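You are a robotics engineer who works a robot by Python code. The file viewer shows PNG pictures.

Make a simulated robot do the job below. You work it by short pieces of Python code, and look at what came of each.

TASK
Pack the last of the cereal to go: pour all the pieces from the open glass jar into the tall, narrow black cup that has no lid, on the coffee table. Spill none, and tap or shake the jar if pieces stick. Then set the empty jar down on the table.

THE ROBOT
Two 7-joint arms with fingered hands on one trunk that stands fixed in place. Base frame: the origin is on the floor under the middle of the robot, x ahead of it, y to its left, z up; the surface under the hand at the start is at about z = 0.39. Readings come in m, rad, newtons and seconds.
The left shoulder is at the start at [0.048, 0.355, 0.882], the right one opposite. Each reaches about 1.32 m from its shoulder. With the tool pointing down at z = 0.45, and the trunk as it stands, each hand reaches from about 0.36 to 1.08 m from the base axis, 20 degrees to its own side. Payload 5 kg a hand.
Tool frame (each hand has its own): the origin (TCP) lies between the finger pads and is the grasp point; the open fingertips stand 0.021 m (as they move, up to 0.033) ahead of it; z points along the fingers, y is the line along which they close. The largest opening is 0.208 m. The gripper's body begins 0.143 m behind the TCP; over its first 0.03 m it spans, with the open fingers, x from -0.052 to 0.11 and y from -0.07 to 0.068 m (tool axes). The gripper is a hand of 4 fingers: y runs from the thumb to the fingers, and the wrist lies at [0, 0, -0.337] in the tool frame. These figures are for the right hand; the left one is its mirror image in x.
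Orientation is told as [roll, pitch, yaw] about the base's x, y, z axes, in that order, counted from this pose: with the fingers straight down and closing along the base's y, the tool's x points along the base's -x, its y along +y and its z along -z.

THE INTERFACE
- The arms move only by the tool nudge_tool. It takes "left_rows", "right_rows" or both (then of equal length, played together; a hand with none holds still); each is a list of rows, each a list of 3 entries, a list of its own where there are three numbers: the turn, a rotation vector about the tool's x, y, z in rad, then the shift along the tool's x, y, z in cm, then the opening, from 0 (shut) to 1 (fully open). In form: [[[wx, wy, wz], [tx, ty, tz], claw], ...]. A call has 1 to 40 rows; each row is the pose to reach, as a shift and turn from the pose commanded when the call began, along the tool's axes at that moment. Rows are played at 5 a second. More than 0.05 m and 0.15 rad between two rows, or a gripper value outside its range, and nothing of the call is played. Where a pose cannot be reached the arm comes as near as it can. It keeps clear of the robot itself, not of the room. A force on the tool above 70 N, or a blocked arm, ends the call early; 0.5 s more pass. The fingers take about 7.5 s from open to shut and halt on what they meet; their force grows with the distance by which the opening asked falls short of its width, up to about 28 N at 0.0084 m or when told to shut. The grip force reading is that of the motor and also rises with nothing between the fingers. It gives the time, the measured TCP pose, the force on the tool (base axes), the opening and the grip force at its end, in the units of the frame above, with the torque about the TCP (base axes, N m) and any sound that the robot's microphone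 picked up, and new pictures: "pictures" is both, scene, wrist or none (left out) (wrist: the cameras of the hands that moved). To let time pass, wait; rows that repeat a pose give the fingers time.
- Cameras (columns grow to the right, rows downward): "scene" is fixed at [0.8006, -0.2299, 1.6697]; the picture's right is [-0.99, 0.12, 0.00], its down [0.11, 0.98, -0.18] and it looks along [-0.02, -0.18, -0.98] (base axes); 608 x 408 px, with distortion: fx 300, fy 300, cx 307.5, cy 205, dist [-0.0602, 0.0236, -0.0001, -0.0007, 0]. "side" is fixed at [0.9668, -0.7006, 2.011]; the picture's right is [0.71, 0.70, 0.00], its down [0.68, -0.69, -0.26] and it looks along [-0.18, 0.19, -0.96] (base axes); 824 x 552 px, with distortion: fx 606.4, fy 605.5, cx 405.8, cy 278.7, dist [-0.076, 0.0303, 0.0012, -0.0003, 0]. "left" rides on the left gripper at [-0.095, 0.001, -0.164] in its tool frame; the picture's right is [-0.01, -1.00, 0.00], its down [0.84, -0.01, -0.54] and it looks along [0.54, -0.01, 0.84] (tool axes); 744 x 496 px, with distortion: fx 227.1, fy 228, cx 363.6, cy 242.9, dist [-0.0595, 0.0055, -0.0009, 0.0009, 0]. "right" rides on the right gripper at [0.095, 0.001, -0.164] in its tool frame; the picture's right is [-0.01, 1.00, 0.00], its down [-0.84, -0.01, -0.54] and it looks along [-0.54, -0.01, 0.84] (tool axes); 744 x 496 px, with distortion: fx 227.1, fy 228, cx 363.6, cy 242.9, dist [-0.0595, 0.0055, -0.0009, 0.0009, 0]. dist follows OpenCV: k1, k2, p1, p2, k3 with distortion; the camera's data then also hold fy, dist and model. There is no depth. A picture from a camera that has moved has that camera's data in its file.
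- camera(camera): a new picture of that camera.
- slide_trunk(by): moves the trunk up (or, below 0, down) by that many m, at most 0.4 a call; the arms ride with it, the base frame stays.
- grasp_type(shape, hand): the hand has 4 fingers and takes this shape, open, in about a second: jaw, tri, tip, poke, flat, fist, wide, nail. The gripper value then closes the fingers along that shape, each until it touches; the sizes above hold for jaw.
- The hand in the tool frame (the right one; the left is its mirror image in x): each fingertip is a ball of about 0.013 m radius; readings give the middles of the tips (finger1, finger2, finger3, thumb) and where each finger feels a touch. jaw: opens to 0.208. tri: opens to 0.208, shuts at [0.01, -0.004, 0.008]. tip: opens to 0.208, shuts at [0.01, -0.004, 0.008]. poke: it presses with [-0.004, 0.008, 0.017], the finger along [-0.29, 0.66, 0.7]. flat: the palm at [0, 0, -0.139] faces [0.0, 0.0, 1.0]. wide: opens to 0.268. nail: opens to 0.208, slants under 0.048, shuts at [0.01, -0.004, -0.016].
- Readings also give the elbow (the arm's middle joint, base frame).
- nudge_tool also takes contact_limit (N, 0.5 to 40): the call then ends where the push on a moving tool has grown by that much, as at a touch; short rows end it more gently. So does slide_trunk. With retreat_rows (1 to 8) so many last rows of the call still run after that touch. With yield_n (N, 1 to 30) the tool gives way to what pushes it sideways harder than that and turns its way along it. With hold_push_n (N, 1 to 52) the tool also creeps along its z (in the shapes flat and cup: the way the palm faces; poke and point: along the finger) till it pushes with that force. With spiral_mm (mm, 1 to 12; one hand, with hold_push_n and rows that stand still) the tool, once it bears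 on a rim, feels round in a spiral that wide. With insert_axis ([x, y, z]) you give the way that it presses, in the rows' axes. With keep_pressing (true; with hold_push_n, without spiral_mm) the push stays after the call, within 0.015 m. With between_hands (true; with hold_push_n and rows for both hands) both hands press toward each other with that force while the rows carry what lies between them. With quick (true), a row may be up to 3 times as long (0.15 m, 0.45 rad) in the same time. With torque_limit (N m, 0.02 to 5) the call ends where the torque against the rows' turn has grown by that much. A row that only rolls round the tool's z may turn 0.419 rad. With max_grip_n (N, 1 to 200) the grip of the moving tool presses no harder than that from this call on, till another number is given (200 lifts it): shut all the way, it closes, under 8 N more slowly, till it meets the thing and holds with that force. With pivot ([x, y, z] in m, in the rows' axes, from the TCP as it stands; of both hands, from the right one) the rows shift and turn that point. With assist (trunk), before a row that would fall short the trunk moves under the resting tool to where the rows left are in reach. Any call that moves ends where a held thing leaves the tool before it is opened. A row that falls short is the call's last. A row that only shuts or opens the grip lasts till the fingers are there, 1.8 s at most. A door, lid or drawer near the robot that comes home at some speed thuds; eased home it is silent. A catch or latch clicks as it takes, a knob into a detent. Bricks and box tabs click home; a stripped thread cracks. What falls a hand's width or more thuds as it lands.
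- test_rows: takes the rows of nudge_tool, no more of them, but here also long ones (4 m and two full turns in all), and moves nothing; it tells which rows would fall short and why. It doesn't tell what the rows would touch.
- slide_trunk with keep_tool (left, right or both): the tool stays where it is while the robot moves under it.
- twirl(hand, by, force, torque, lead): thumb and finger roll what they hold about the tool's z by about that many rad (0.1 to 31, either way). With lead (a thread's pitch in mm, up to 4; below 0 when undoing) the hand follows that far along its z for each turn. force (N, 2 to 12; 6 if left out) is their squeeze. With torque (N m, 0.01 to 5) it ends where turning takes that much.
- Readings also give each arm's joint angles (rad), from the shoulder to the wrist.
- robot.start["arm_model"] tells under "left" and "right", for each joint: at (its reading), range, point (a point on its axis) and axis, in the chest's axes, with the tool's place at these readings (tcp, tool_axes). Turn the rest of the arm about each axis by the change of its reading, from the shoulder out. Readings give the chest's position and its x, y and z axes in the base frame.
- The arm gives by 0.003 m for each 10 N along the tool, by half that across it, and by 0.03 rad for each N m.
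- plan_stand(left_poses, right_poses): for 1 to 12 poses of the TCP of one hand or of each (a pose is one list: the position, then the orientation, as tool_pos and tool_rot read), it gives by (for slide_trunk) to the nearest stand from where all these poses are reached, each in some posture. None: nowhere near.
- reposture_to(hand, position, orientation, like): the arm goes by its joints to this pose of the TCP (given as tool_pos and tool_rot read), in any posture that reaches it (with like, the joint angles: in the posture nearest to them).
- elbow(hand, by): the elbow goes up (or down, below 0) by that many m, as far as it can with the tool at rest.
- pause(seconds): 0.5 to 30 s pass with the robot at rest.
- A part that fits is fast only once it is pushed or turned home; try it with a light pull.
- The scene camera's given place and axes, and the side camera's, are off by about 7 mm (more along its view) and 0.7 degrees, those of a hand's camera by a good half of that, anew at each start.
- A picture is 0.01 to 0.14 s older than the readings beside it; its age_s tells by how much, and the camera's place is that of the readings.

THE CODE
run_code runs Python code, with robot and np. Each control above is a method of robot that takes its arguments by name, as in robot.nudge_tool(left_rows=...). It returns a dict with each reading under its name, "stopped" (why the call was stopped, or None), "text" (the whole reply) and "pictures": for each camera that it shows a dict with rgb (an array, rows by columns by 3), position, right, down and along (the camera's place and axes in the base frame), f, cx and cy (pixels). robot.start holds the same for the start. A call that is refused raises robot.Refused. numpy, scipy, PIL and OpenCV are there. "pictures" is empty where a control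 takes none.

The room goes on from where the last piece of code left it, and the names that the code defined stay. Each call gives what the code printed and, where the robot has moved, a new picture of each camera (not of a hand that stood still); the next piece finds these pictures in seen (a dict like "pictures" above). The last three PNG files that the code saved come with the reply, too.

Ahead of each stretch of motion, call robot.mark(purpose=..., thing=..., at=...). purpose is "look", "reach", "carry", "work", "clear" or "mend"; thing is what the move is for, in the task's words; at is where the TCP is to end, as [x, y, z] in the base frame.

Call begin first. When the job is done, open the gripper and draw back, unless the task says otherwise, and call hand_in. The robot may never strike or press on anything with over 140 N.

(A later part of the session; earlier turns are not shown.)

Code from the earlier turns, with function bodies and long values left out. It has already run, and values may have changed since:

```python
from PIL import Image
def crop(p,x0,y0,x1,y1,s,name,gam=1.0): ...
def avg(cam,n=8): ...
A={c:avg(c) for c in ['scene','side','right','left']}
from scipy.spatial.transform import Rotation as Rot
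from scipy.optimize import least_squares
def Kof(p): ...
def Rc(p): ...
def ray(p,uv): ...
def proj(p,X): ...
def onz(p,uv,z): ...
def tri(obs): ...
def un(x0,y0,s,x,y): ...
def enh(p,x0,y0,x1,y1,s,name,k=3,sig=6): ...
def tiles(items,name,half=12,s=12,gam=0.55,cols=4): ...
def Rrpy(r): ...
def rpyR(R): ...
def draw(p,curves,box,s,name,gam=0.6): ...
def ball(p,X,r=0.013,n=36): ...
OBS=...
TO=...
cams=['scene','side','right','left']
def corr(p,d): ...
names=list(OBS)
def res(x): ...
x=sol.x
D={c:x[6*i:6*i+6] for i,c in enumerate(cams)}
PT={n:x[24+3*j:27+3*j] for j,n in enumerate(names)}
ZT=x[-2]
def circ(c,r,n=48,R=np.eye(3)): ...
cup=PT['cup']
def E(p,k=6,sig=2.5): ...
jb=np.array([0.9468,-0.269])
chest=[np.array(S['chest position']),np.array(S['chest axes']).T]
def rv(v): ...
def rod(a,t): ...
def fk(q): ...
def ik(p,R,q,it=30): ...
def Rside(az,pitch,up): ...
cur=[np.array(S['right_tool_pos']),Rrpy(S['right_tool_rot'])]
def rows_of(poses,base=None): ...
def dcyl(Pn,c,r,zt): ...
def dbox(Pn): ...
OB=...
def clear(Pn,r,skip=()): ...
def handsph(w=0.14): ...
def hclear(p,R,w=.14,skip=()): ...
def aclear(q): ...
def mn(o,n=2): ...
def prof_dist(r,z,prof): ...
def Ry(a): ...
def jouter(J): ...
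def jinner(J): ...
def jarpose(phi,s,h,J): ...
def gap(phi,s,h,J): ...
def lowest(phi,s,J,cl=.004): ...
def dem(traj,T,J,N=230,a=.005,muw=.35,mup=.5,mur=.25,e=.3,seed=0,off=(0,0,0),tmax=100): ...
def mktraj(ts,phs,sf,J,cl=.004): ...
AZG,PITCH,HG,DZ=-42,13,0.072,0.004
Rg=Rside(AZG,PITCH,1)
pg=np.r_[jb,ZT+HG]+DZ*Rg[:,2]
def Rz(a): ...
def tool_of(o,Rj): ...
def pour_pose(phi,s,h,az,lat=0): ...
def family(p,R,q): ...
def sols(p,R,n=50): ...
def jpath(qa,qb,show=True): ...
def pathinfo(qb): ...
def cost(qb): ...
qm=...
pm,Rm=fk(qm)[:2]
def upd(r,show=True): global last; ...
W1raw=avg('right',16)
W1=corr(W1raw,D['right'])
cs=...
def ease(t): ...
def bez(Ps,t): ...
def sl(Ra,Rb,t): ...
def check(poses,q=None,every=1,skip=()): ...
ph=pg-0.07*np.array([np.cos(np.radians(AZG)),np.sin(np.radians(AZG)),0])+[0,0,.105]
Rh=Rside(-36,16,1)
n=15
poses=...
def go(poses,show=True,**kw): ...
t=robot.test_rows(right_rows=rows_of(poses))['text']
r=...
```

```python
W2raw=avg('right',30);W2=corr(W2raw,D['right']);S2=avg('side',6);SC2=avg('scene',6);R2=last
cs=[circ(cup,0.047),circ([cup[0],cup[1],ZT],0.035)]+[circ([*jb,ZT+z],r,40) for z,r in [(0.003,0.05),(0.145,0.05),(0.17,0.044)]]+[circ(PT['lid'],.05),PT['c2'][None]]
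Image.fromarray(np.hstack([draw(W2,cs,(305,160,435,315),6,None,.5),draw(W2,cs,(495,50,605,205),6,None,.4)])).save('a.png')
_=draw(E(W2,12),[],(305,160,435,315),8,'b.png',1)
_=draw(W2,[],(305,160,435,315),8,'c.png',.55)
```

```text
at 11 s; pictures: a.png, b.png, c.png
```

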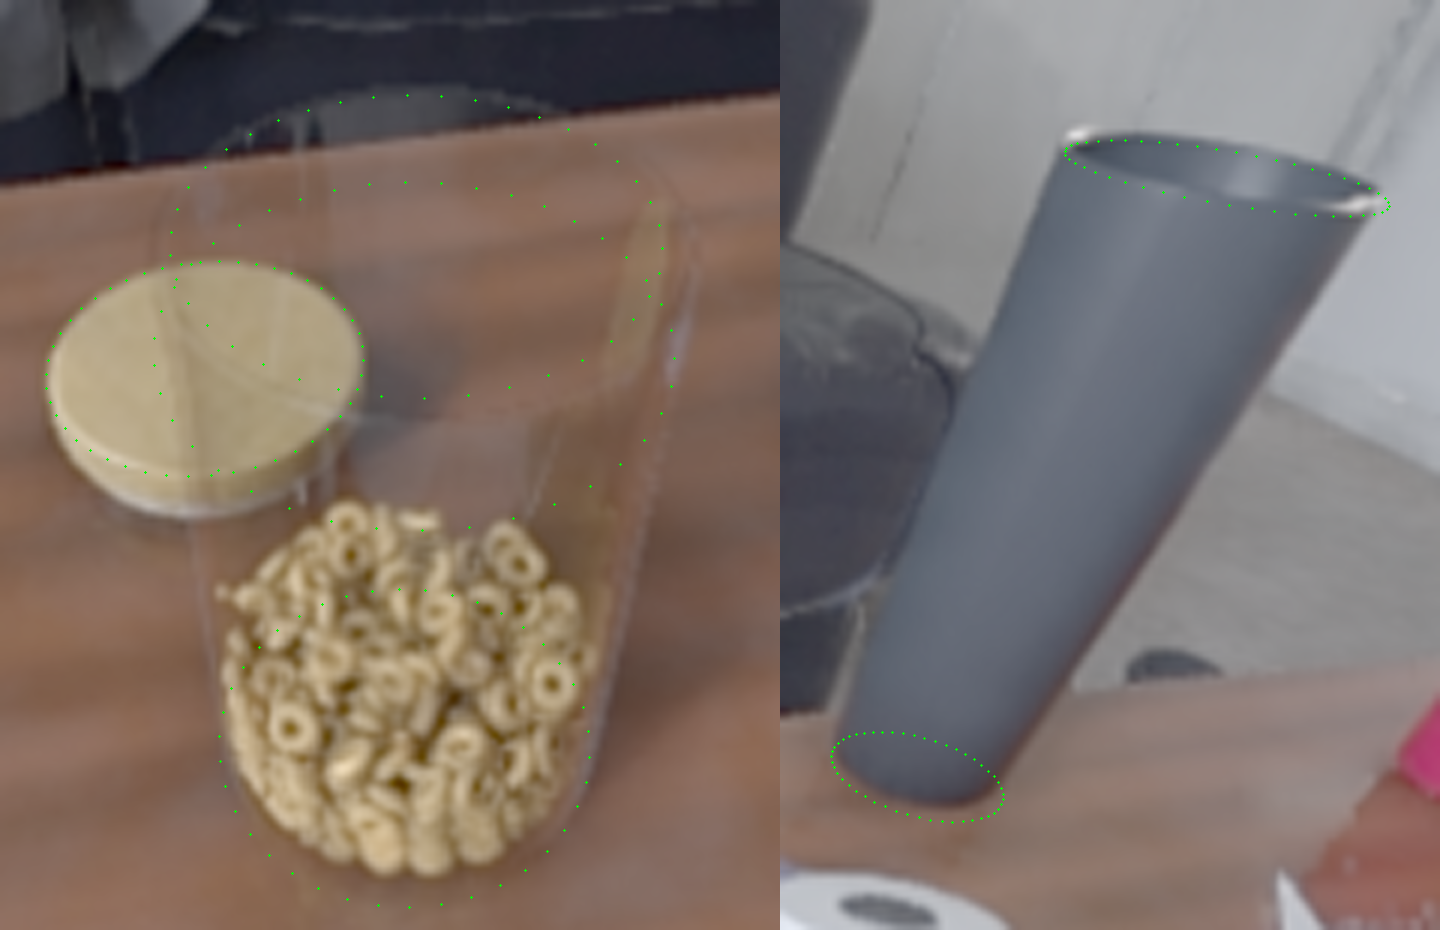

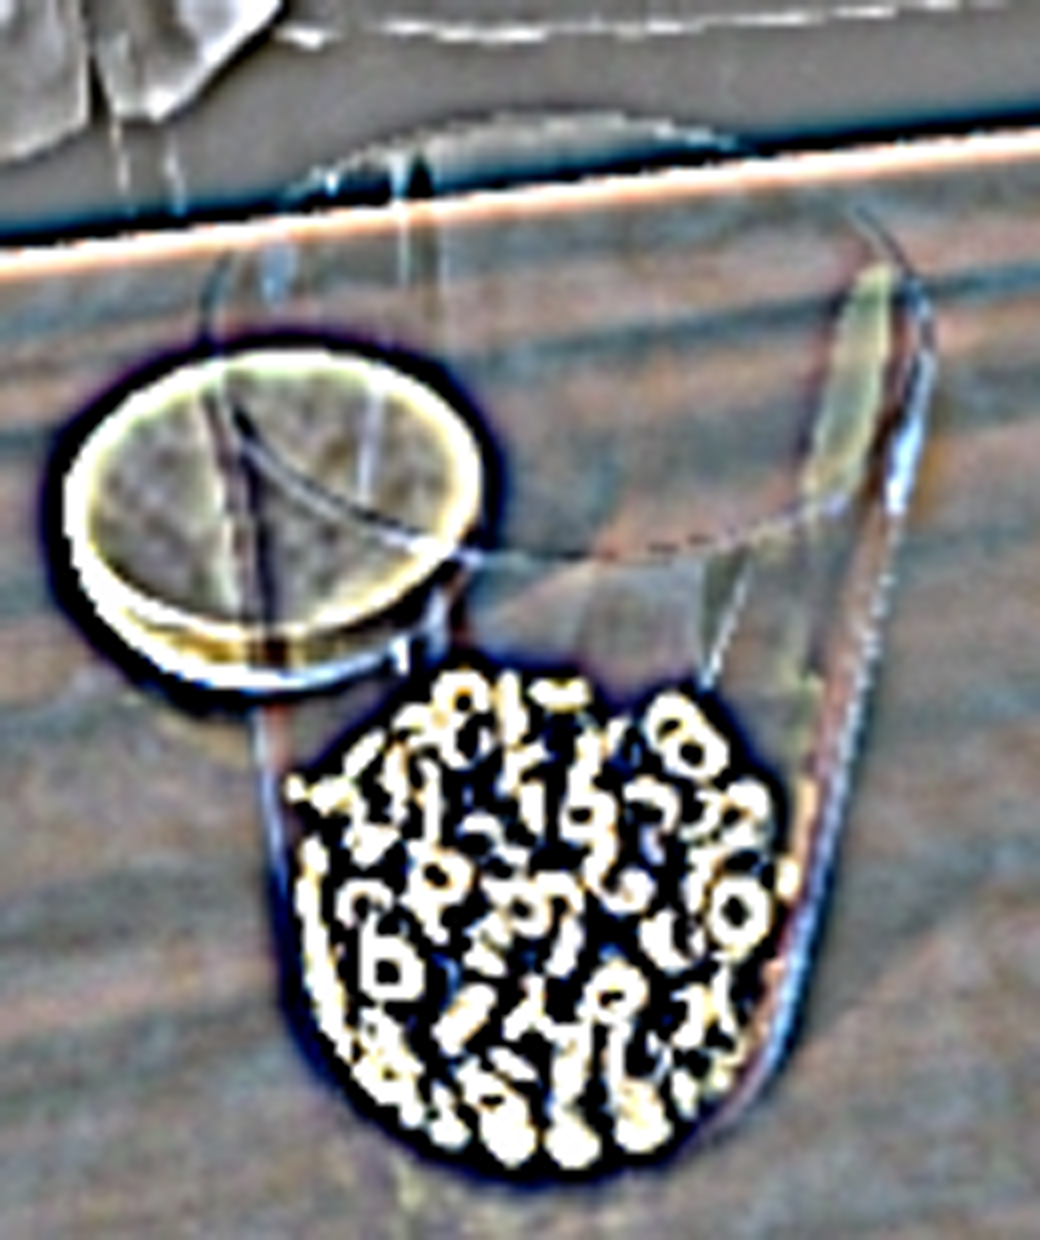

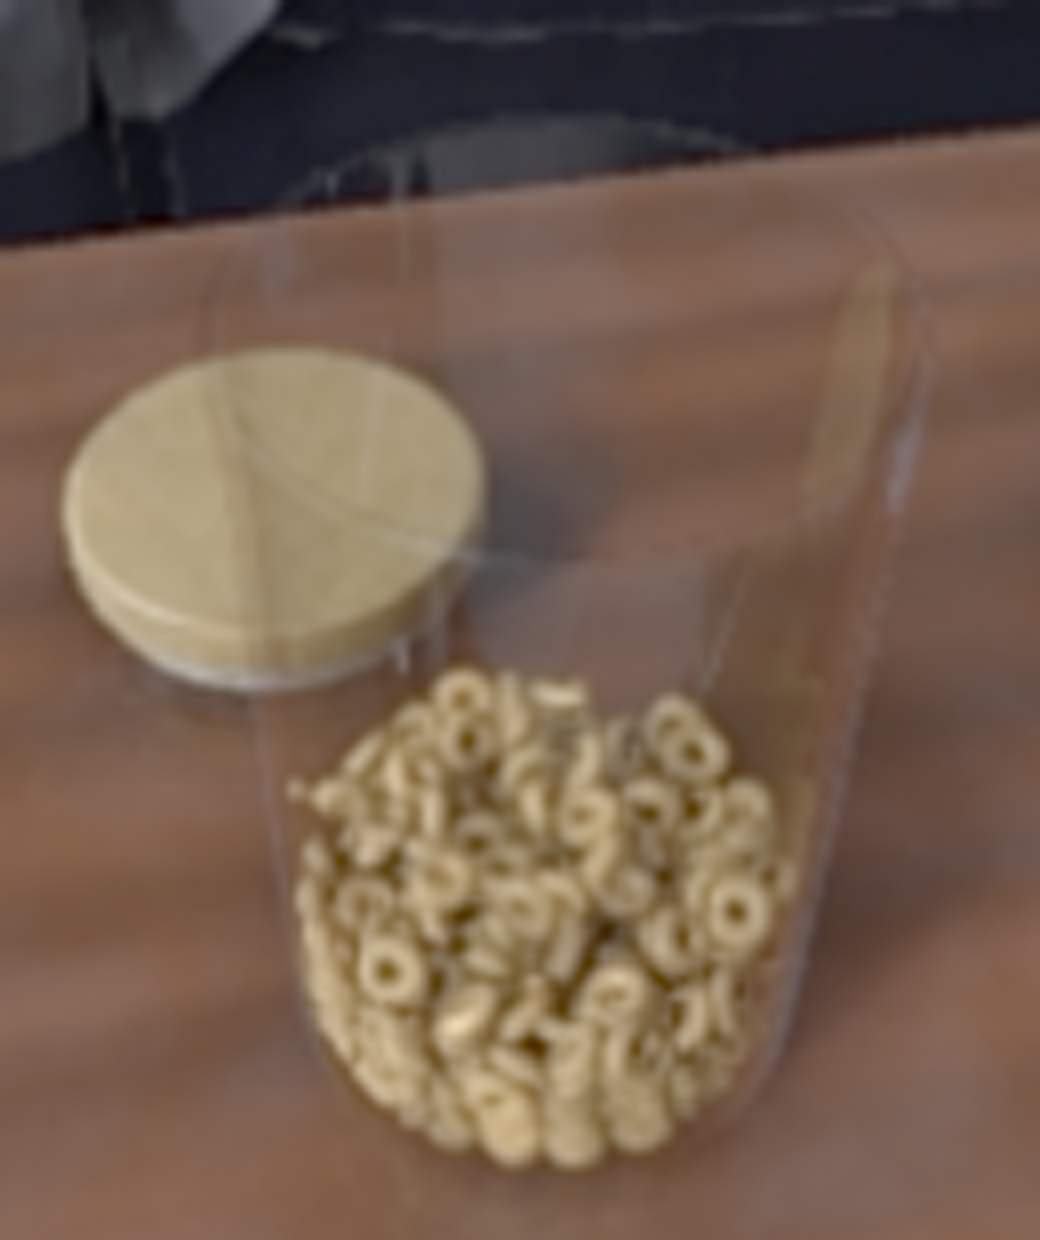

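```python
RAW={c:(A[c],i) for i,c in enumerate(cams)};RAW['w1']=(W1raw,2);RAW['w2']=(W2raw,2)
OBS2={k:list(v) for k,v in OBS.items()}
OBS2['c2'].append(('w1',un(325,245,7,112,68)))
OBS2['lid']+= [('w1',un(325,245,7,457,268)),('w2',un(305,160,6,207,364))]
CUPRIM=[('w1',un(545,130,7,u-700,v)) for u,v in [(808,215),(840,155),(900,122),(1000,88),(1100,73),(1200,86),(1280,127),(1321,200),(1290,265),(1200,320),(1060,348),(950,340),(860,305)]]+[('w2',un(495,50,6,u-780,v)) for u,v in [(1060,143),(1120,128),(1230,138),(1330,166),(1383,200),(1340,213),(1230,200),(1120,174)]]
JARRIM=[('w2',un(305,160,8,u,v)) for u,v in [(560,110),(410,135),(300,187),(208,290),(204,360),(240,445),(320,510),(470,562),(600,564),(720,545),(830,505),(934,350),(912,270),(860,205),(740,140)]]+[('side',un(475,280,10,u-700,v)) for u,v in [(1090,92),(1200,120),(1275,200),(1300,300),(990,127),(935,195)]]+[('w1',un(340,280,11,u,v)) for u,v in [(122,340),(135,270),(320,86),(135,430)]]+[('right',un(515,135,8,u-720,v)) for u,v in [(1364,210),(1362,270),(1218,437)]]
JARSIDE=[('w2',un(305,160,8,u,v)) for u,v in [(254,740),(275,870),(228,560),(800,1000),(835,840),(890,600)]]
def res2(x):
    Cc={k:corr(p,x[6*i:6*i+6]) for k,(p,i) in RAW.items()};r=[];zt,zb,rc,jx,jy,jz,jr=x[-7:]
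    for i,c in enumerate(cams):
        k=1 if i<2 else .55
        r+=list(x[6*i:6*i+3]/(np.array([.005,.005,.008])*k))+list(x[6*i+3:6*i+6]/(.009*k))
    for j,n in enumerate(names):
        X=x[24+3*j:27+3*j]
        for c,uv in OBS2[n]: r+=list((proj(Cc[c],X)[0]-uv)/0.45)
        if n[0]=='c' and n!='cup' or n in('b1b','b3b'): r.append((X[2]-zt)/.0005)
        if n in('b1','b2','b3','b4'): r.append((X[2]-zb)/.0005)
        if n=='rug': r.append((X[2]-.005)/.006)
        if n=='cup': cu=X
    for c,X,uv,s in TO: r+=list((proj(Cc[c],X)[0]-uv)/s)
    for L,cc,rr in[(CUPRIM,cu,rc),(JARRIM,[jx,jy,jz],jr)]:
        cache={c:proj(Cc[c],circ(cc,rr,180)) for c in set(c for c,_ in L)}
        for c,uv in L: r.append(cdist(cache[c],uv)/.6)
    for c,uv in JARSIDE:
        o,d=ray(Cc[c],uv);n=np.cross(d,[0,0,1]);n/=np.linalg.norm(n);r.append((abs(n@([jx,jy,0]-o))-jr)/.0007)
    r.append((zt-.39)/.005)
    return np.array(r)
def cdist(U,uv):
    k=((U-uv)**2).sum(1).argmin();t=U[(k+1)%len(U)]-U[k-1];t/=np.linalg.norm(t);d=uv-U[k];return t[0]*d[1]-t[1]*d[0]
sol2=least_squares(res2,np.r_[x,.047,jb,.553,.05],loss='soft_l1',max_nfev=30,x_scale=.01);x2=sol2.x
print(sol2.cost,len(sol2.fun),x2[-7:],x2[:24].reshape(4,6));PT2={n:x2[24+3*j:27+3*j] for j,n in enumerate(names)};print(PT2['cup'],PT2['lid'])
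print(sol2.fun[-55:].round(1))
sd=np.sqrt(np.diag(np.linalg.inv(sol2.jac.T@sol2.jac)));print(sd[-7:],sd[24+3*names.index('cup'):][:3])
```

```text
39.34339306010315 207 [ 0.391   0.4756  0.0474  0.9466 -0.2719  0.5537  0.05  ] [[-0.0032  0.0063 -0.0025  0.0084 -0.0156 -0.0038]
 [ 0.     -0.001   0.0036 -0.0009  0.0108 -0.0023]
 [-0.0041 -0.0023 -0.0066  0.0064 -0.0005  0.0008]
 [ 0.0031  0.0018 -0.0031 -0.0085  0.0037  0.0012]]
[ 0.9655 -0.7579  0.6118] [ 1.078  -0.2922  0.4148]
[ 1.6 -0.1 -0.5  0.3 -0.3 -1.6 -0.4  0.9  1.   0.3 -0.3 -0.9 -0.3  1.2  1.6  0.3 -0.7  1.3  0.6 -0.   0.6 -0.4 -1.  -0.3 -0.8  0.2  0.3  0.3 -1.1 -1.3 -0.1
 -0.6 -0.7  0.1  0.3  0.3  0.1 -0.9 -1.5 -0.3 -1.3  0.2  0.5 -0.4 -0.4  0.  -0.2 -0.2  1.3  1.3  0.7  1.3  0.9  1.1  0.2]
[0.0024 0.0021 0.0004 0.0009 0.0007 0.001  0.0004] [0.001  0.0007 0.0009]
at 11 s; pictures: none, as the robot has not moved
```

```python
D={c:x2[6*i:6*i+6] for i,c in enumerate(cams)};cup=PT2['cup'].copy();jb=x2[-4:-2].copy();ZT=.390
JAR=dict(H=.164,rb=.05,rn=.05,zs=.14,zn=.15,t=.0025);OB['jar']=(tuple(jb),.05,.554);OB['cup']=(tuple(cup[:2]),.0475,cup[2])
AZG,PITCH,HG,DZ=-42,12,0.068,-0.007
Rg=Rside(AZG,PITCH,1);pg=np.r_[jb,ZT+HG]+DZ*Rg[:,2]
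n=11
poses=[(bez([cur[0],cur[0]+[.022,-.021,-.025],pg+[-.008,.007,.035],pg],ease(t)),sl(cur[1],Rg,ease(t)),.73-.14*t) for t in np.arange(1,n+1)/n]
check(poses)
t=robot.test_rows(right_rows=rows_of(poses))['text'];print(t)
if 'every row' in t:
    robot.mark(purpose='reach',thing='open glass jar',at=pg.tolist())
    r=go(poses)
    W3raw=avg('right',12);W3=corr(W3raw,D['right'])
    cs=[circ(cup,0.047)]+[circ([*jb,ZT+z],.05,60) for z in (0.003,.164)]
    _=draw(W3,cs,(230,60,620,340),3.5,'a.png',.5)
```

```text
0 [ 0.899 -0.226  0.56 ] 0.003 0.0 [ 1.65  0.26 -2.    1.68  0.4  -1.88 -2.56] 0.0 [ 0.55 -0.45  0.85] [('orn2', 0.035)] [('left', 0.102)]
1 [ 0.903 -0.23   0.555] 0.008 0.01 [ 1.64  0.26 -2.01  1.67  0.4  -1.88 -2.55] 0.0 [ 0.55 -0.45  0.85] [('orn2', 0.032)] [('left', 0.106)]
2 [ 0.909 -0.236  0.547] 0.012 0.01 [ 1.63  0.26 -2.02  1.64  0.39 -1.87 -2.55] 0.0 [ 0.55 -0.45  0.84] [('jar', 0.028)] [('left', 0.112)]
3 [ 0.915 -0.242  0.535] 0.014 0.01 [ 1.62  0.25 -2.03  1.61  0.38 -1.86 -2.54] 0.0 [ 0.55 -0.45  0.84] [('jar', 0.022)] [('left', 0.121)]
4 [ 0.922 -0.248  0.522] 0.016 0.02 [ 1.6   0.24 -2.04  1.57  0.37 -1.85 -2.53] 0.0 [ 0.55 -0.44  0.83] [('jar', 0.019)] [('vase', 0.13)]
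5 [ 0.928 -0.254  0.507] 0.017 0.02 [ 1.58  0.23 -2.05  1.53  0.36 -1.84 -2.52] 0.0 [ 0.55 -0.44  0.82] [('orn2', 0.017)] [('vase', 0.123)]
6 [ 0.933 -0.259  0.492] 0.016 0.02 [ 1.56  0.22 -2.06  1.49  0.35 -1.83 -2.51] 0.0 [ 0.55 -0.43  0.81] [('jar', 0.016)] [('table', 0.109)]
7 [ 0.936 -0.263  0.479] 0.014 0.01 [ 1.54  0.21 -2.06  1.45  0.34 -1.83 -2.5 ] 0.0 [ 0.55 -0.43  0.8 ] [('jar', 0.015)] [('table', 0.093)]
8 [ 0.939 -0.265  0.469] 0.011 0.01 [ 1.52  0.2  -2.07  1.42  0.33 -1.82 -2.5 ] 0.0 [ 0.54 -0.42  0.79] [('jar', 0.014)] [('table', 0.081)]
9 [ 0.941 -0.267  0.462] 0.007 0.01 [ 1.51  0.19 -2.07  1.4   0.33 -1.82 -2.49] 0.0 [ 0.54 -0.42  0.78] [('jar', 0.013)] [('table', 0.073)]
10 [ 0.941 -0.267  0.459] 0.003 0.0 [ 1.51  0.19 -2.07  1.39  0.33 -1.81 -2.49] 0.0 [ 0.54 -0.42  0.78] [('jar', 0.012)] [('table', 0.07)]
every row is in reach
right fingertips at the last pose, as now bent (base frame): [[0.892, -0.343, 0.486], [0.884, -0.334, 0.429], [1.002, -0.203, 0.429], [1.011, -0.211, 0.486]]
time: 14.1
right_tool_pos: [0.9414, -0.2671, 0.4589]
right_tool_rot: [0.008, 1.361, 2.419]
right_ft_force: [0.2, 1.1, 0.1]
right_moment: [0.02, -0.01, 0.0]
right_width: 0.1227
right_grasp_force: 0.1
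right_shape: jaw
right_fingertips: [[0.0296, 0.0745, 0.0079], [-0.0288, 0.0735, 0.009], [-0.0295, -0.0729, 0.0087], [0.0289, -0.0739, 0.0095]]
right_joint angles: [1.51, 0.187, -2.072, 1.393, 0.326, -1.817, -2.496]
right_elbow: [0.5454, -0.42, 0.7789]
right joints allow a turn about the tool's z of: [6.283, -0.698]
trunk travel left (down, up): [-0.262, 0.359]
chest position: [0.0278, 0.0013, 0.8859]
chest axes: [[0.994, 0.0, -0.1097], [0.0, 1.0, 0.0], [0.1097, 0.0, 0.994]]
err [-0.0001  0.0002 -0.0006] [-0.001   0.0014  0.0026]
at 14 s; pictures: scene, right, side, a.png
```

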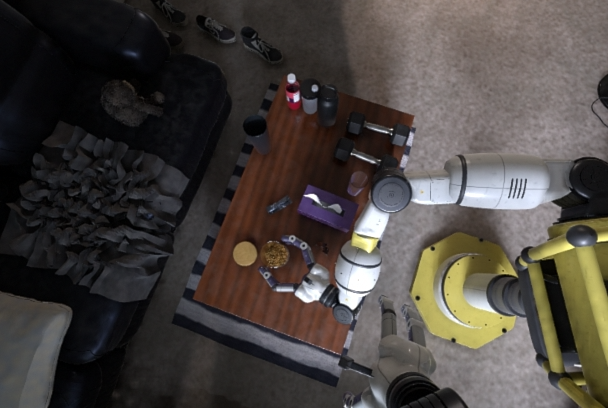

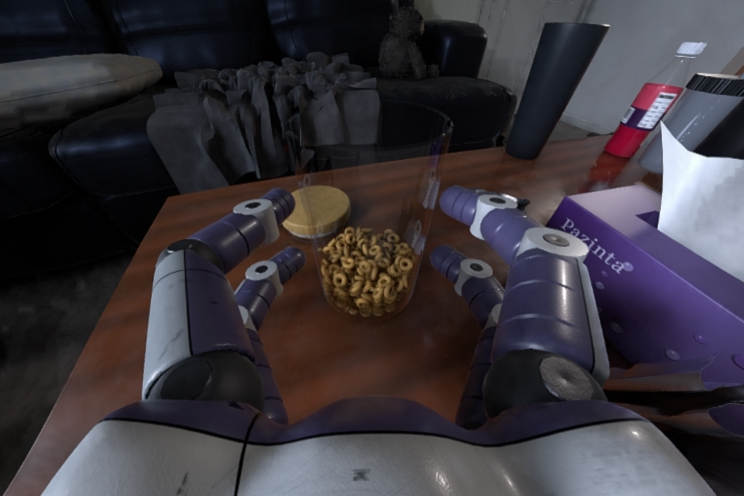

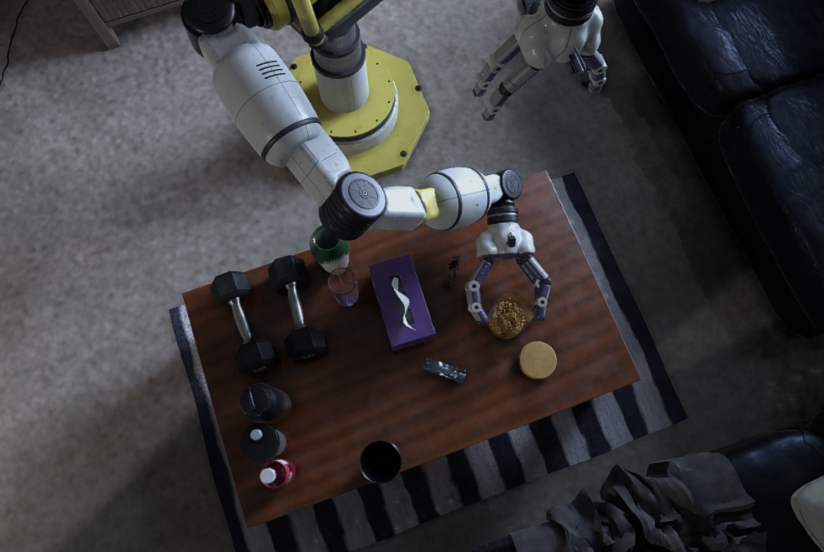

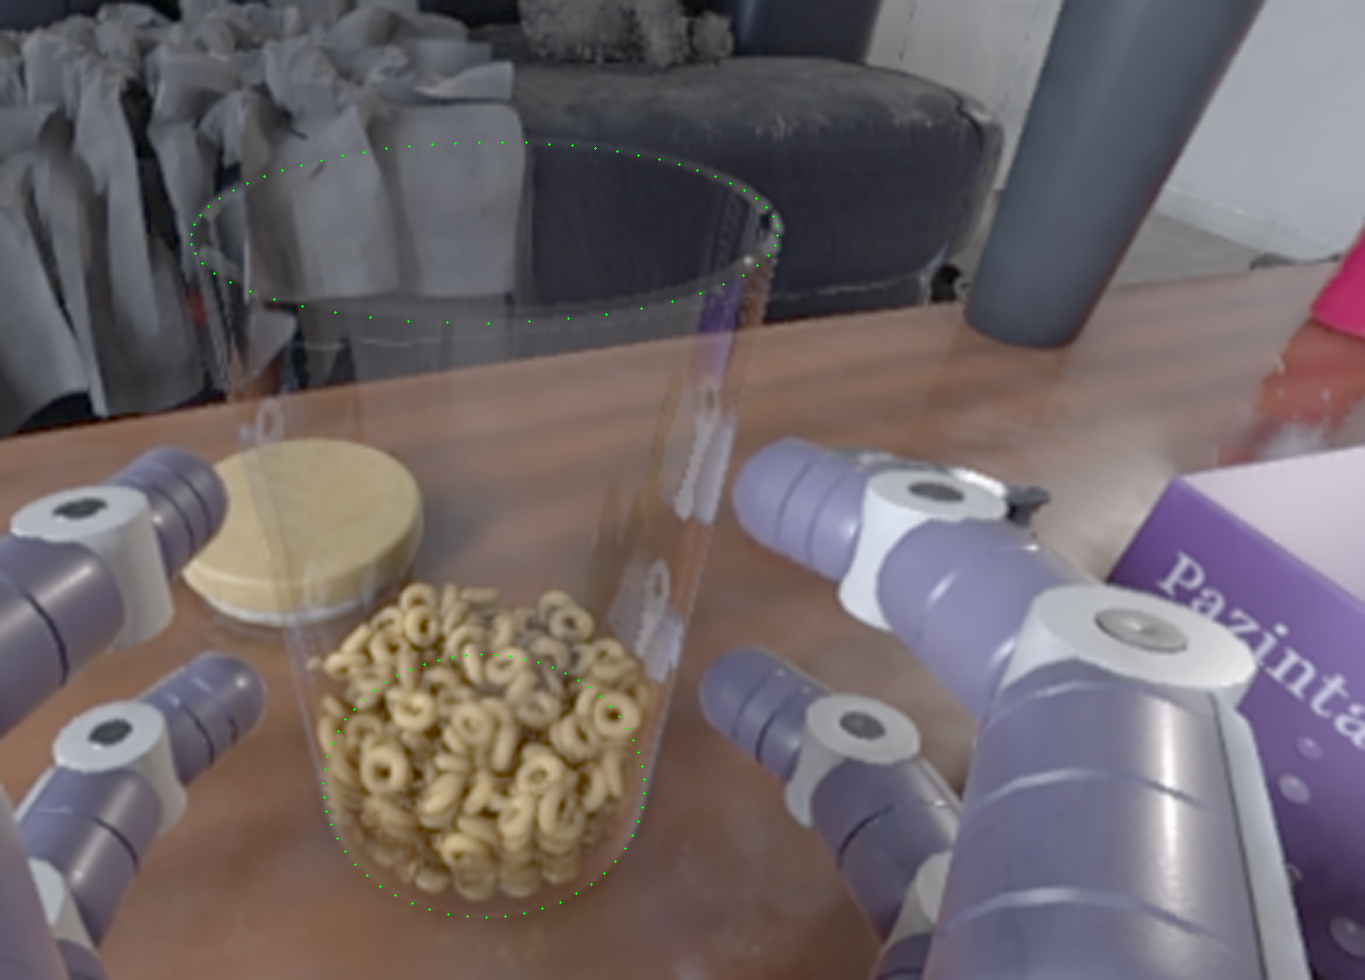

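```python
r=go([(pg,Rg,.5),(pg,Rg,0)])
W4raw=avg('right',12);W4=corr(W4raw,D['right'])
_=draw(W4,cs,(230,60,620,340),3.5,'a.png',.5)
```

```text
time: 16.0
right_tool_pos: [0.9417, -0.2673, 0.4589]
right_tool_rot: [0.005, 1.358, 2.416]
right_ft_force: [0.5, -0.1, -0.1]
right_mean force: [0.25, 0.2, -0.14]
right_moment: [0.09, 0.04, -0.03]
right_width: 0.09
right_grasp_force: 27.8
right_shape: jaw
right_fingertips: [[0.0288, 0.0581, 0.0071], [-0.0291, 0.0593, 0.0075], [-0.0293, -0.0595, 0.0084], [0.0286, -0.0566, 0.0083]]
right_touch: [[0.0292, 0.049, 0.0057], [-0.0295, 0.0507, 0.0094], [-0.029, -0.0486, 0.0102], [0.0291, -0.0486, 0.0043]]
right_joint angles: [1.51, 0.188, -2.068, 1.395, 0.33, -1.813, -2.496]
right_elbow: [0.5412, -0.4224, 0.7784]
right joints allow a turn about the tool's z of: [6.283, -0.698]
trunk travel left (down, up): [-0.262, 0.359]
chest position: [0.0278, 0.0013, 0.8859]
chest axes: [[0.994, 0.0, -0.1097], [0.0, 1.0, 0.0], [0.1097, 0.0, 0.994]]
err [ 0.0002  0.     -0.0006] [0.0015 0.0032 0.0026]
at 16 s; pictures: scene, right, side, a.png
```

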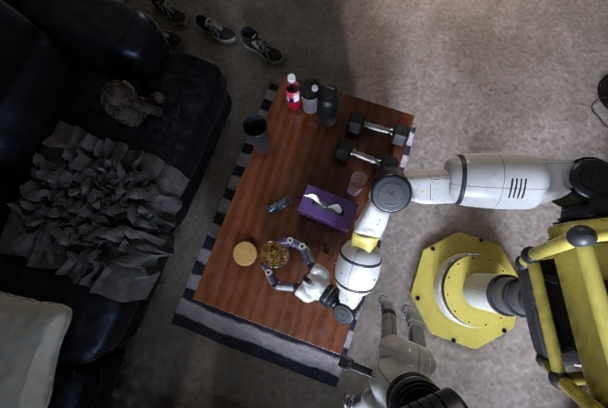

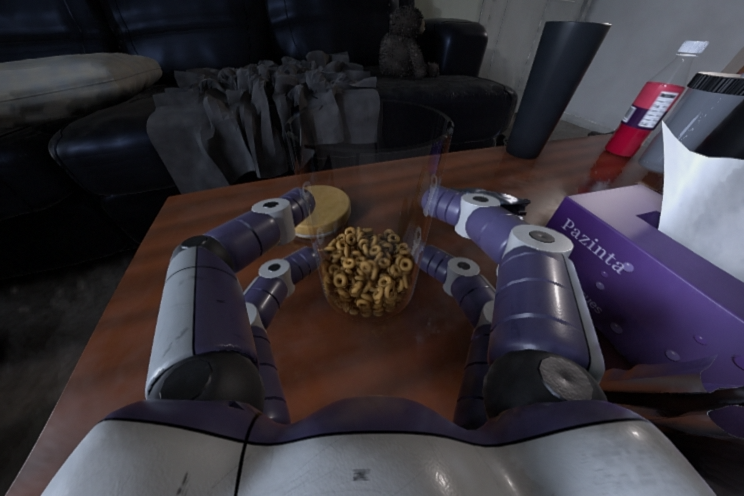

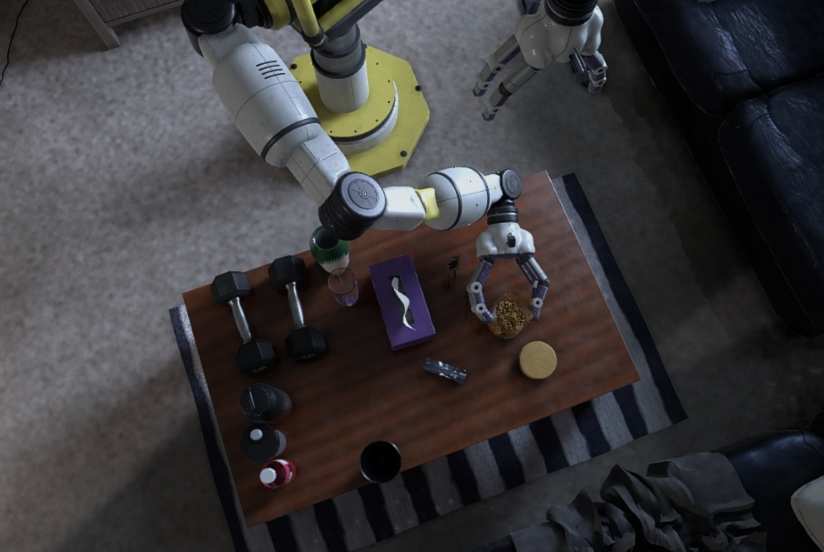

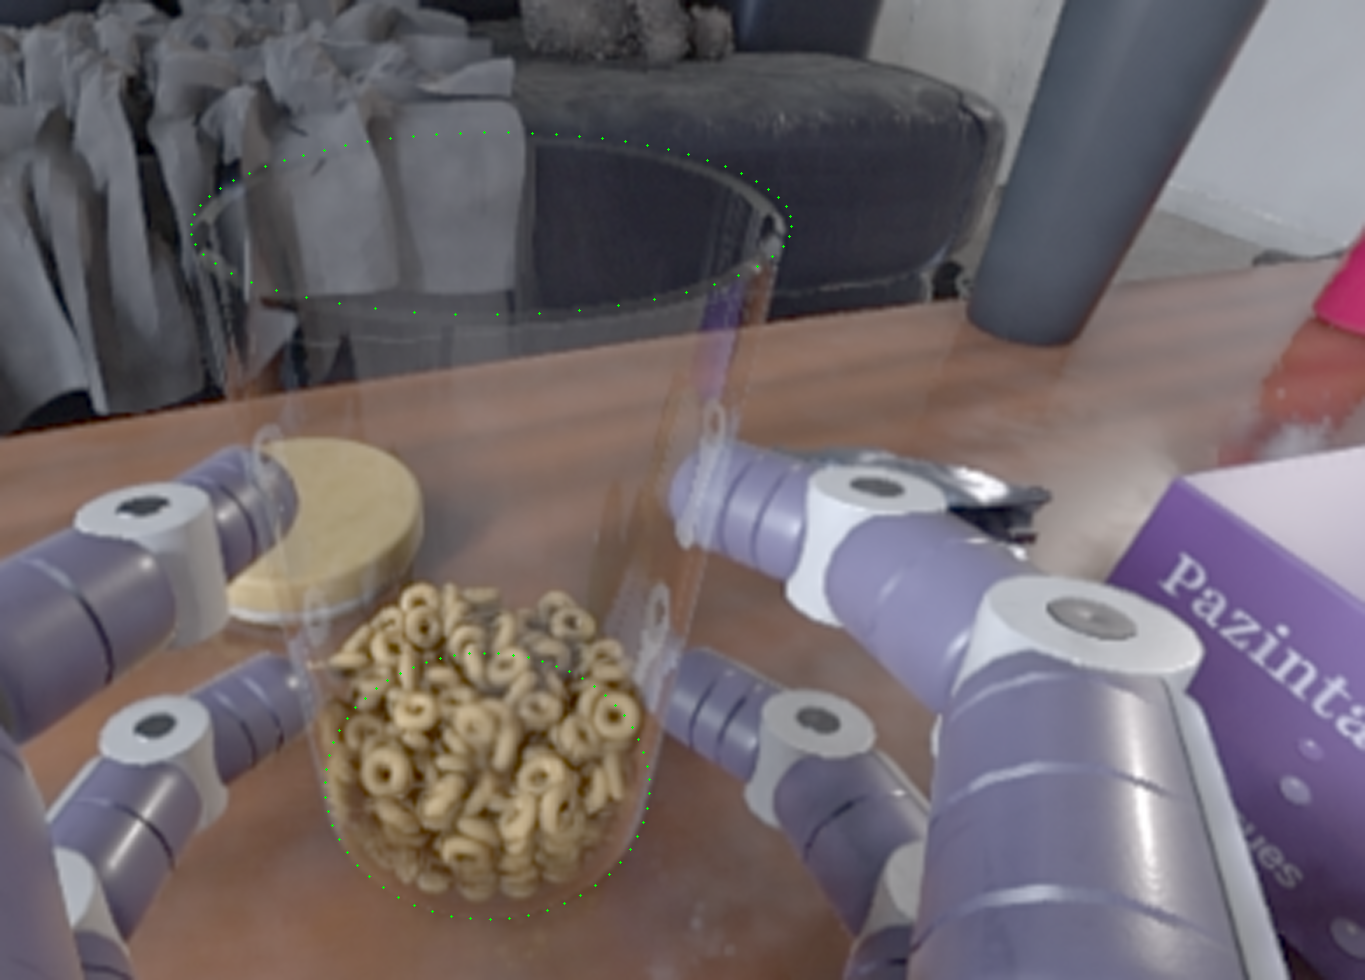

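```python
RC_IN,RC_OUT=0.0445,0.0472
CUPP=np.vstack([circ([0,0,0],RC_IN,120),circ([0,0,0],RC_OUT,120)]+[circ([0,0,-z],RC_OUT-z*.054,60) for z in (.01,.02,.04,.06,.1)])
for phi in (60,70,80,90,100,110,120,130,140,150,160): print(phi,[round(lowest(phi,s,JAR),4) for s in (-.04,-.035,-.03,-.025,-.02,-.015,-.01,0)])
for s in (-.028,-.021,-.014):
    for kw in [dict(muw=.3,mup=.5,mur=.03,e=.4),dict(muw=.35,mup=.6,mur=.6),dict(muw=.2,mup=.6,mur=.6),dict(muw=.55,mup=.6,mur=.5)]:
        tr=mktraj([0,.3,1.3,7.3,8.0],[55,55,82,130,150],lambda p:np.interp(p,[115,160],[s,-.034]),JAR)
        r=dem(tr,8.3,JAR,N=170,a=.0055,tmax=20,off=(0,.002,.001),**kw);print(s,kw,r['nin'],len(r['out']),r['out'][:3],r['left'],r['t'])
```

```text
60 [0.009, 0.012, 0.015, 0.0175, 0.0205, 0.0235, 0.0265, 0.032]
70 [0.007, 0.009, 0.011, 0.0125, 0.0145, 0.016, 0.018, 0.0215]
80 [0.0055, 0.0065, 0.0075, 0.008, 0.009, 0.01, 0.011, 0.0125]
90 [0.0045, 0.0045, 0.0045, 0.0045, 0.0045, 0.0045, 0.0045, 0.0045]
100 [0.0035, 0.0025, 0.002, 0.001, -0.0, -0.001, -0.002, -0.0035]
110 [0.003, 0.001, -0.001, -0.0025, -0.0045, -0.006, -0.008, -0.0115]
120 [0.0025, -0.0005, -0.0035, -0.0065, -0.0095, -0.012, -0.015, -0.015]
130 [0.0015, -0.0025, -0.0065, -0.011, -0.0135, -0.014, -0.014, -0.012]
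140 [0.001, -0.005, -0.0085, -0.0105, -0.0115, -0.011, -0.011, -0.009]
150 [0.001, -0.004, -0.0065, -0.008, -0.008, -0.008, -0.0075, -0.006]
160 [0.001, -0.0025, -0.004, -0.0045, -0.0045, -0.004, -0.0035, -0.0025]
-0.028 {'muw': 0.3, 'mup': 0.5, 'mur': 0.03, 'e': 0.4} 170 0 [] 0 [2.32 3.39 4.11 4.58 4.71]
-0.028 {'muw': 0.35, 'mup': 0.6, 'mur': 0.6} 170 0 [] 0 [3.23 5.02 5.53 5.89 6.17]
-0.028 {'muw': 0.2, 'mup': 0.6, 'mur': 0.6} 170 0 [] 0 [3.27 3.84 4.52 4.85 5.01]
-0.028 {'muw': 0.55, 'mup': 0.6, 'mur': 0.5} 170 0 [] 0 [5.92 6.29 6.53 6.88 7.05]
-0.021 {'muw': 0.3, 'mup': 0.5, 'mur': 0.03, 'e': 0.4} 170 0 [] 0 [2.83 3.35 4.08 4.59 4.73]
-0.021 {'muw': 0.35, 'mup': 0.6, 'mur': 0.6} 170 0 [] 0 [3.2  5.16 5.57 5.9  5.98]
-0.021 {'muw': 0.2, 'mup': 0.6, 'mur': 0.6} 170 0 [] 0 [3.21 3.88 4.56 4.85 4.98]
-0.021 {'muw': 0.55, 'mup': 0.6, 'mur': 0.5} 170 0 [] 0 [3.21 6.22 6.51 6.87 7.04]
-0.014 {'muw': 0.3, 'mup': 0.5, 'mur': 0.03, 'e': 0.4} 170 0 [] 0 [2.85 3.32 4.06 4.53 4.68]
-0.014 {'muw': 0.35, 'mup': 0.6, 'mur': 0.6} 169 1 [(6.26, array([0.08, 0.04]))] 0 [3.21 5.2  5.45 5.9  6.09]
-0.014 {'muw': 0.2, 'mup': 0.6, 'mur': 0.6} 170 0 [] 0 [3.24 3.81 4.53 4.81 4.98]
-0.014 {'muw': 0.55, 'mup': 0.6, 'mur': 0.5} 170 0 [] 0 [3.28 6.25 6.52 6.87 7.07]
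at 16 s; pictures: none, as the robot has not moved
```

```python
for s in (-.036,-.031,-.026,-.021):
    o=[]
    for kw in [dict(muw=.3,mup=.5,mur=.01,e=.6),dict(muw=.35,mup=.6,mur=.6,e=.5),dict(muw=.15,mup=.6,mur=.6,e=.5)]:
        tr=mktraj([0,.3,1.,3.5,4.0],[55,55,82,130,150],lambda p:np.interp(p,[115,160],[s,-.034]),JAR)
        r=dem(tr,4.5,JAR,N=220,a=.0055,tmax=20,off=(0,.005,.004),**kw);o.append(len(r['out']))
    print(s,o)
JT=[Rg.T@(np.r_[jb,ZT]-(pg+[0,0,-.0005])),Rg.T@Rz(AZG-90)]
AZP=-26
pE,RE=pour_pose(62,-.034,.030,AZP)
n=26
def cp(t):
    u=ease(t);p=bez([pg,pg+[0,0,.17],pg+[.06,-.16,.21],pE+[.02,.10,.02],pE],u)
    az=AZG+(AZP-AZG)*ease(np.clip((u-.15)/.7,0,1));phi=62*ease(np.clip((u-.3)/.7,0,1))
    return p,Rz(az-90)@Ry(np.radians(phi))@JT[1].T,0
poses=[cp(t) for t in np.arange(1,n+1)/n]
q=check(poses,skip=('jar',))
pp=[(*pour_pose(f,-.028,lowest(f,-.028,JAR),AZP),0) for f in range(70,161,10)]
check(pp,q,skip=('jar',))
print(robot.test_rows(right_rows=rows_of(poses+pp))['text'])
```

```text
-0.036 [0, 0, 1]
-0.031 [0, 0, 0]
-0.026 [0, 0, 0]
-0.021 [0, 0, 0]
0 [ 0.941 -0.267  0.462] 0.003 0.0 [ 1.51  0.19 -2.07  1.4   0.33 -1.82 -2.49] 0.0 [ 0.54 -0.42  0.78] [('table', 0.029)] [('table', 0.072)]
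1 [ 0.942 -0.268  0.471] 0.008 0.0 [ 1.52  0.19 -2.07  1.41  0.33 -1.82 -2.5 ] 0.0 [ 0.54 -0.42  0.79] [('orn2', 0.031)] [('table', 0.081)]
2 [ 0.942 -0.269  0.483] 0.013 0.0 [ 1.54  0.2  -2.06  1.43  0.34 -1.83 -2.51] 0.0 [ 0.55 -0.42  0.79] [('orn2', 0.03)] [('table', 0.094)]
3 [ 0.943 -0.271  0.5  ] 0.016 0.0 [ 1.56  0.22 -2.05  1.45  0.35 -1.84 -2.52] 0.0 [ 0.55 -0.43  0.8 ] [('orn2', 0.029)] [('orn2', 0.107)]
4 [ 0.945 -0.276  0.518] 0.019 0.0 [ 1.58  0.23 -2.05  1.48  0.35 -1.84 -2.53] 0.0 [ 0.55 -0.44  0.82] [('orn2', 0.033)] [('orn2', 0.119)]
5 [ 0.947 -0.283  0.538] 0.021 0.0 [ 1.61  0.25 -2.04  1.5   0.36 -1.84 -2.55] 0.0 [ 0.55 -0.45  0.83] [('orn2', 0.041)] [('left', 0.131)]
6 [ 0.951 -0.293  0.558] 0.023 0.0 [ 1.64  0.28 -2.03  1.53  0.37 -1.84 -2.56] 0.0 [ 0.55 -0.46  0.84] [('orn2', 0.053)] [('left', 0.124)]
7 [ 0.956 -0.307  0.577] 0.024 0.01 [ 1.66  0.31 -2.03  1.56  0.37 -1.83 -2.58] 0.0 [ 0.54 -0.48  0.86] [('orn2', 0.068)] [('left', 0.117)]
8 [ 0.962 -0.324  0.595] 0.025 0.01 [ 1.69  0.35 -2.03  1.59  0.37 -1.8  -2.6 ] 0.0 [ 0.54 -0.5   0.87] [('orn2', 0.084)] [('left', 0.114)]
9 [ 0.97  -0.344  0.61 ] 0.026 0.02 [ 1.72  0.39 -2.04  1.62  0.36 -1.76 -2.61] 0.0 [ 0.53 -0.52  0.89] [('orn2', 0.1)] [('left', 0.118)]
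10 [ 0.977 -0.366  0.623] 0.027 0.05 [ 1.74  0.45 -2.04  1.65  0.33 -1.71 -2.6 ] 0.0 [ 0.52 -0.55  0.9 ] [('tissue', 0.112)] [('left', 0.133)]
11 [ 0.986 -0.39   0.634] 0.028 0.08 [ 1.76  0.52 -2.04  1.69  0.28 -1.65 -2.56] 0.0 [ 0.51 -0.58  0.9 ] [('tissue', 0.11)] [('vase', 0.14)]
12 [ 0.994 -0.415  0.643] 0.028 0.1 [ 1.76  0.59 -2.03  1.72  0.23 -1.57 -2.49] 0.0 [ 0.49 -0.61  0.9 ] [('tissue', 0.105)] [('vase', 0.134)]
13 [ 1.002 -0.44   0.648] 0.027 0.12 [ 1.76  0.67 -2.02  1.75  0.17 -1.48 -2.41] 0.0 [ 0.47 -0.64  0.9 ] [('tissue', 0.1)] [('vase', 0.125)]
14 [ 1.009 -0.466  0.652] 0.027 0.13 [ 1.75  0.75 -2.    1.76  0.1  -1.38 -2.31] 0.0 [ 0.45 -0.67  0.89] [('tissue', 0.095)] [('vase', 0.116)]
15 [ 1.015 -0.49   0.654] 0.025 0.13 [ 1.73  0.81 -1.98  1.76  0.04 -1.29 -2.2 ] 0.0 [ 0.42 -0.7   0.89] [('tissue', 0.092)] [('vase', 0.108)]
16 [ 1.02  -0.514  0.655] 0.024 0.12 [ 1.7   0.87 -1.96  1.76 -0.02 -1.2  -2.09] 0.0 [ 0.4  -0.72  0.88] [('tissue', 0.091)] [('vase', 0.103)]
17 [ 1.023 -0.535  0.654] 0.022 0.11 [ 1.68  0.92 -1.94  1.75 -0.08 -1.13 -1.98] 0.0 [ 0.39 -0.74  0.87] [('tissue', 0.091)] [('vase', 0.099)]
18 [ 1.025 -0.555  0.652] 0.02 0.09 [ 1.66  0.95 -1.92  1.73 -0.12 -1.07 -1.89] 0.0 [ 0.37 -0.75  0.86] [('cup', 0.081)] [('tissue', 0.096)]
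19 [ 1.026 -0.573  0.65 ] 0.018 0.07 [ 1.63  0.98 -1.9   1.72 -0.16 -1.03 -1.81] 0.0 [ 0.36 -0.76  0.86] [('cup', 0.065)] [('tissue', 0.09)]
20 [ 1.026 -0.589  0.648] 0.016 0.05 [ 1.62  1.   -1.89  1.71 -0.19 -1.   -1.75] 0.0 [ 0.35 -0.76  0.85] [('cup', 0.052)] [('tissue', 0.085)]
21 [ 1.025 -0.602  0.646] 0.014 0.03 [ 1.61  1.02 -1.88  1.7  -0.21 -0.98 -1.71] 0.0 [ 0.34 -0.77  0.85] [('cup', 0.04)] [('tissue', 0.081)]
22 [ 1.024 -0.613  0.644] 0.011 0.02 [ 1.6   1.03 -1.88  1.69 -0.23 -0.96 -1.68] 0.0 [ 0.34 -0.77  0.85] [('cup', 0.029)] [('tissue', 0.08)]
23 [ 1.023 -0.621  0.643] 0.008 0.01 [ 1.6   1.04 -1.88  1.69 -0.24 -0.95 -1.67] 0.0 [ 0.33 -0.78  0.85] [('cup', 0.022)] [('tissue', 0.08)]
24 [ 1.022 -0.626  0.642] 0.005 0.0 [ 1.59  1.05 -1.88  1.69 -0.25 -0.94 -1.66] 0.0 [ 0.33 -0.78  0.85] [('cup', 0.017)] [('tissue', 0.08)]
25 [ 1.021 -0.628  0.641] 0.002 0.0 [ 1.59  1.05 -1.88  1.69 -0.25 -0.94 -1.66] 0.0 [ 0.33 -0.78  0.85] [('cup', 0.015)] [('tissue', 0.08)]
0 [ 1.018 -0.634  0.638] 0.415 1.25 [ 1.55  1.07 -1.84  1.68 -0.31 -0.93 -1.5 ] 0.0 [ 0.32 -0.78  0.84] [('cup', 0.015)] [('glass', 0.07)]
1 [ 1.016 -0.638  0.652] 0.015 0.17 [ 1.51  1.08 -1.79  1.69 -0.36 -0.92 -1.32] 0.0 [ 0.31 -0.79  0.83] [('cup', 0.021)] [('glass', 0.072)]
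2 [ 1.013 -0.644  0.666] 0.016 0.17 [ 1.48  1.1  -1.74  1.69 -0.41 -0.91 -1.15] 0.0 [ 0.3  -0.79  0.82] [('cup', 0.025)] [('glass', 0.073)]
3 [ 1.009 -0.653  0.679] 0.016 0.17 [ 1.44  1.12 -1.69  1.7  -0.46 -0.91 -0.97] 0.0 [ 0.3  -0.8   0.82] [('cup', 0.028)] [('glass', 0.074)]
4 [ 1.003 -0.665  0.69 ] 0.017 0.17 [ 1.4   1.13 -1.64  1.7  -0.5  -0.92 -0.78] 0.0 [ 0.29 -0.8   0.81] [('cup', 0.029)] [('glass', 0.073)]
5 [ 0.997 -0.678  0.698] 0.017 0.17 [ 1.36  1.15 -1.6   1.7  -0.55 -0.93 -0.6 ] 0.0 [ 0.28 -0.8   0.81] [('cup', 0.028)] [('glass', 0.071)]
6 [ 0.989 -0.693  0.703] 0.017 0.17 [ 1.32  1.16 -1.56  1.7  -0.59 -0.95 -0.41] 0.0 [ 0.27 -0.81  0.8 ] [('cup', 0.027)] [('glass', 0.068)]
7 [ 0.982 -0.709  0.707] 0.018 0.17 [ 1.29  1.17 -1.53  1.69 -0.62 -0.97 -0.23] 0.0 [ 0.26 -0.81  0.8 ] [('cup', 0.027)] [('glass', 0.066)]
8 [ 0.973 -0.726  0.712] 0.019 0.17 [ 1.26  1.18 -1.49  1.69 -0.63 -0.99 -0.05] 0.0 [ 0.26 -0.81  0.79] [('cup', 0.029)] [('glass', 0.066)]
9 [ 0.965 -0.743  0.714] 0.019 0.17 [ 1.22  1.19 -1.46  1.69 -0.64 -1.02  0.12] 0.0 [ 0.25 -0.81  0.79] [('cup', 0.033)] [('glass', 0.066)]
every row is in reach
right fingertips at the last pose, as now bent (base frame): [[0.998, -0.708, 0.669], [0.996, -0.684, 0.722], [0.947, -0.784, 0.763], [0.95, -0.805, 0.709]]
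at 16 s; pictures: scene, side
```

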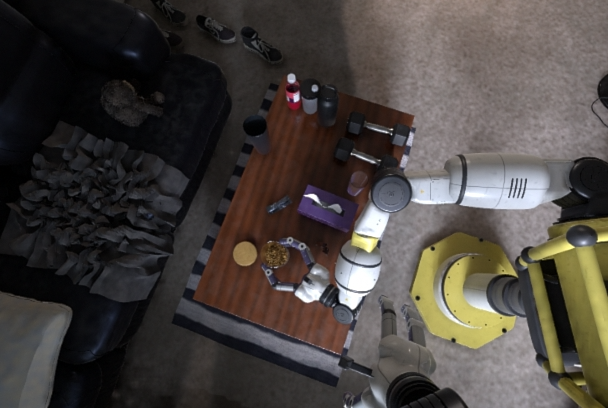

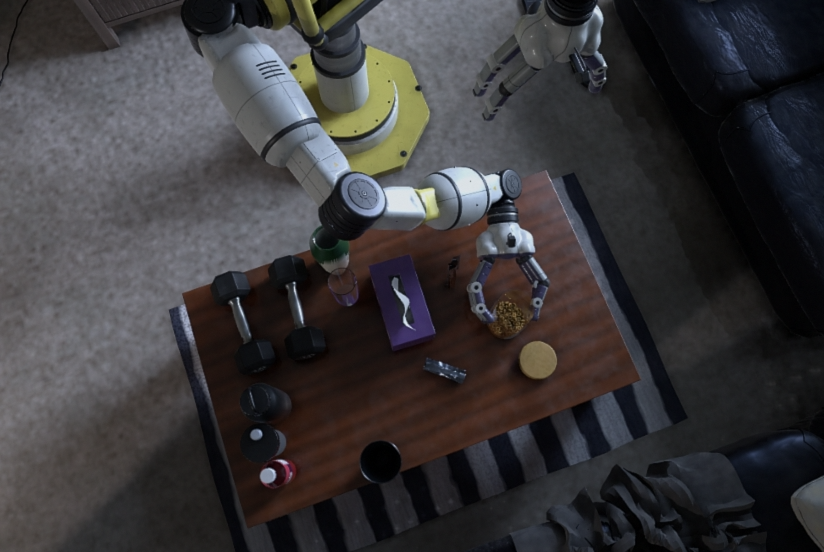

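```python
def jar_of(p,R): return p+R@JT[0],R@JT[1]
def jgap(p,R):
    o,Rj=jar_of(p,R);L=(CUPP+cup-o)@Rj;return prof_dist(np.hypot(L[:,0],L[:,1]),L[:,2],jouter(JAR))[0].min()
print([round(jgap(p,R),3) for p,R,g in poses[-9:]])
robot.mark(purpose='carry',thing='open glass jar',at=pE.tolist())
r=go(poses)
def jarcurves(p,R):
    o,Rj=jar_of(p,R);return [circ(o+Rj[:,2]*z,.05,60,Rj) for z in(.003,.164)]
W5raw=avg('right',24);W5=corr(W5raw,D['right']);R5=last
pr,Rr=np.array(last['right_tool_pos']),Rrpy(last['right_tool_rot'])
cs=[circ(cup,0.0472,60)]+jarcurves(pr,Rr)
_=draw(W5,cs,(230,0,620,340),3.4,'a.png',.5)
S5=corr(avg('side',12),D['side']);SC5=corr(avg('scene',12),D['scene'])
Image.fromarray(np.hstack([draw(S5,cs,(340,390,490,510),5,None,.5),draw(SC5,cs,(200,100,300,200),6,None,.5)])).save('b.png')
```

```text
[np.float64(0.106), np.float64(0.084), np.float64(0.065), np.float64(0.05), np.float64(0.038), np.float64(0.03), np.float64(0.025), np.float64(0.021), np.float64(0.02)]
time: 21.6
right_tool_pos: [1.0228, -0.627, 0.6404]
right_tool_rot: [-1.465, 0.478, 1.355]
right_ft_force: [-0.1, -0.6, -3.8]
right_moment: [0.0, 0.06, -0.01]
right_width: 0.0895
right_grasp_force: 28.0
right_shape: jaw
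right_fingertips: [[0.0288, 0.0581, 0.0071], [-0.0286, 0.0601, 0.008], [-0.0289, -0.059, 0.0085], [0.0283, -0.0564, 0.0082]]
right_touch: [[0.0288, 0.0494, 0.0053], [-0.0286, 0.0502, 0.0096], [-0.0286, -0.0484, 0.0096], [0.0286, -0.0474, 0.005]]
right_joint angles: [1.59, 1.049, -1.866, 1.689, -0.25, -0.941, -1.667]
right_elbow: [0.3313, -0.7799, 0.8436]
right joints allow a turn about the tool's z of: [6.283, -1.745]
trunk travel left (down, up): [-0.262, 0.359]
chest position: [0.0278, -0.0005, 0.8825]
chest axes: [[0.9938, 0.0, -0.1115], [0.0, 1.0, 0.0001], [0.1115, -0.0001, 0.9938]]
err [ 0.0015  0.0008 -0.0009] [-0.0017 -0.0035  0.0037]
at 22 s; pictures: scene, right, side, a.png, b.png
```

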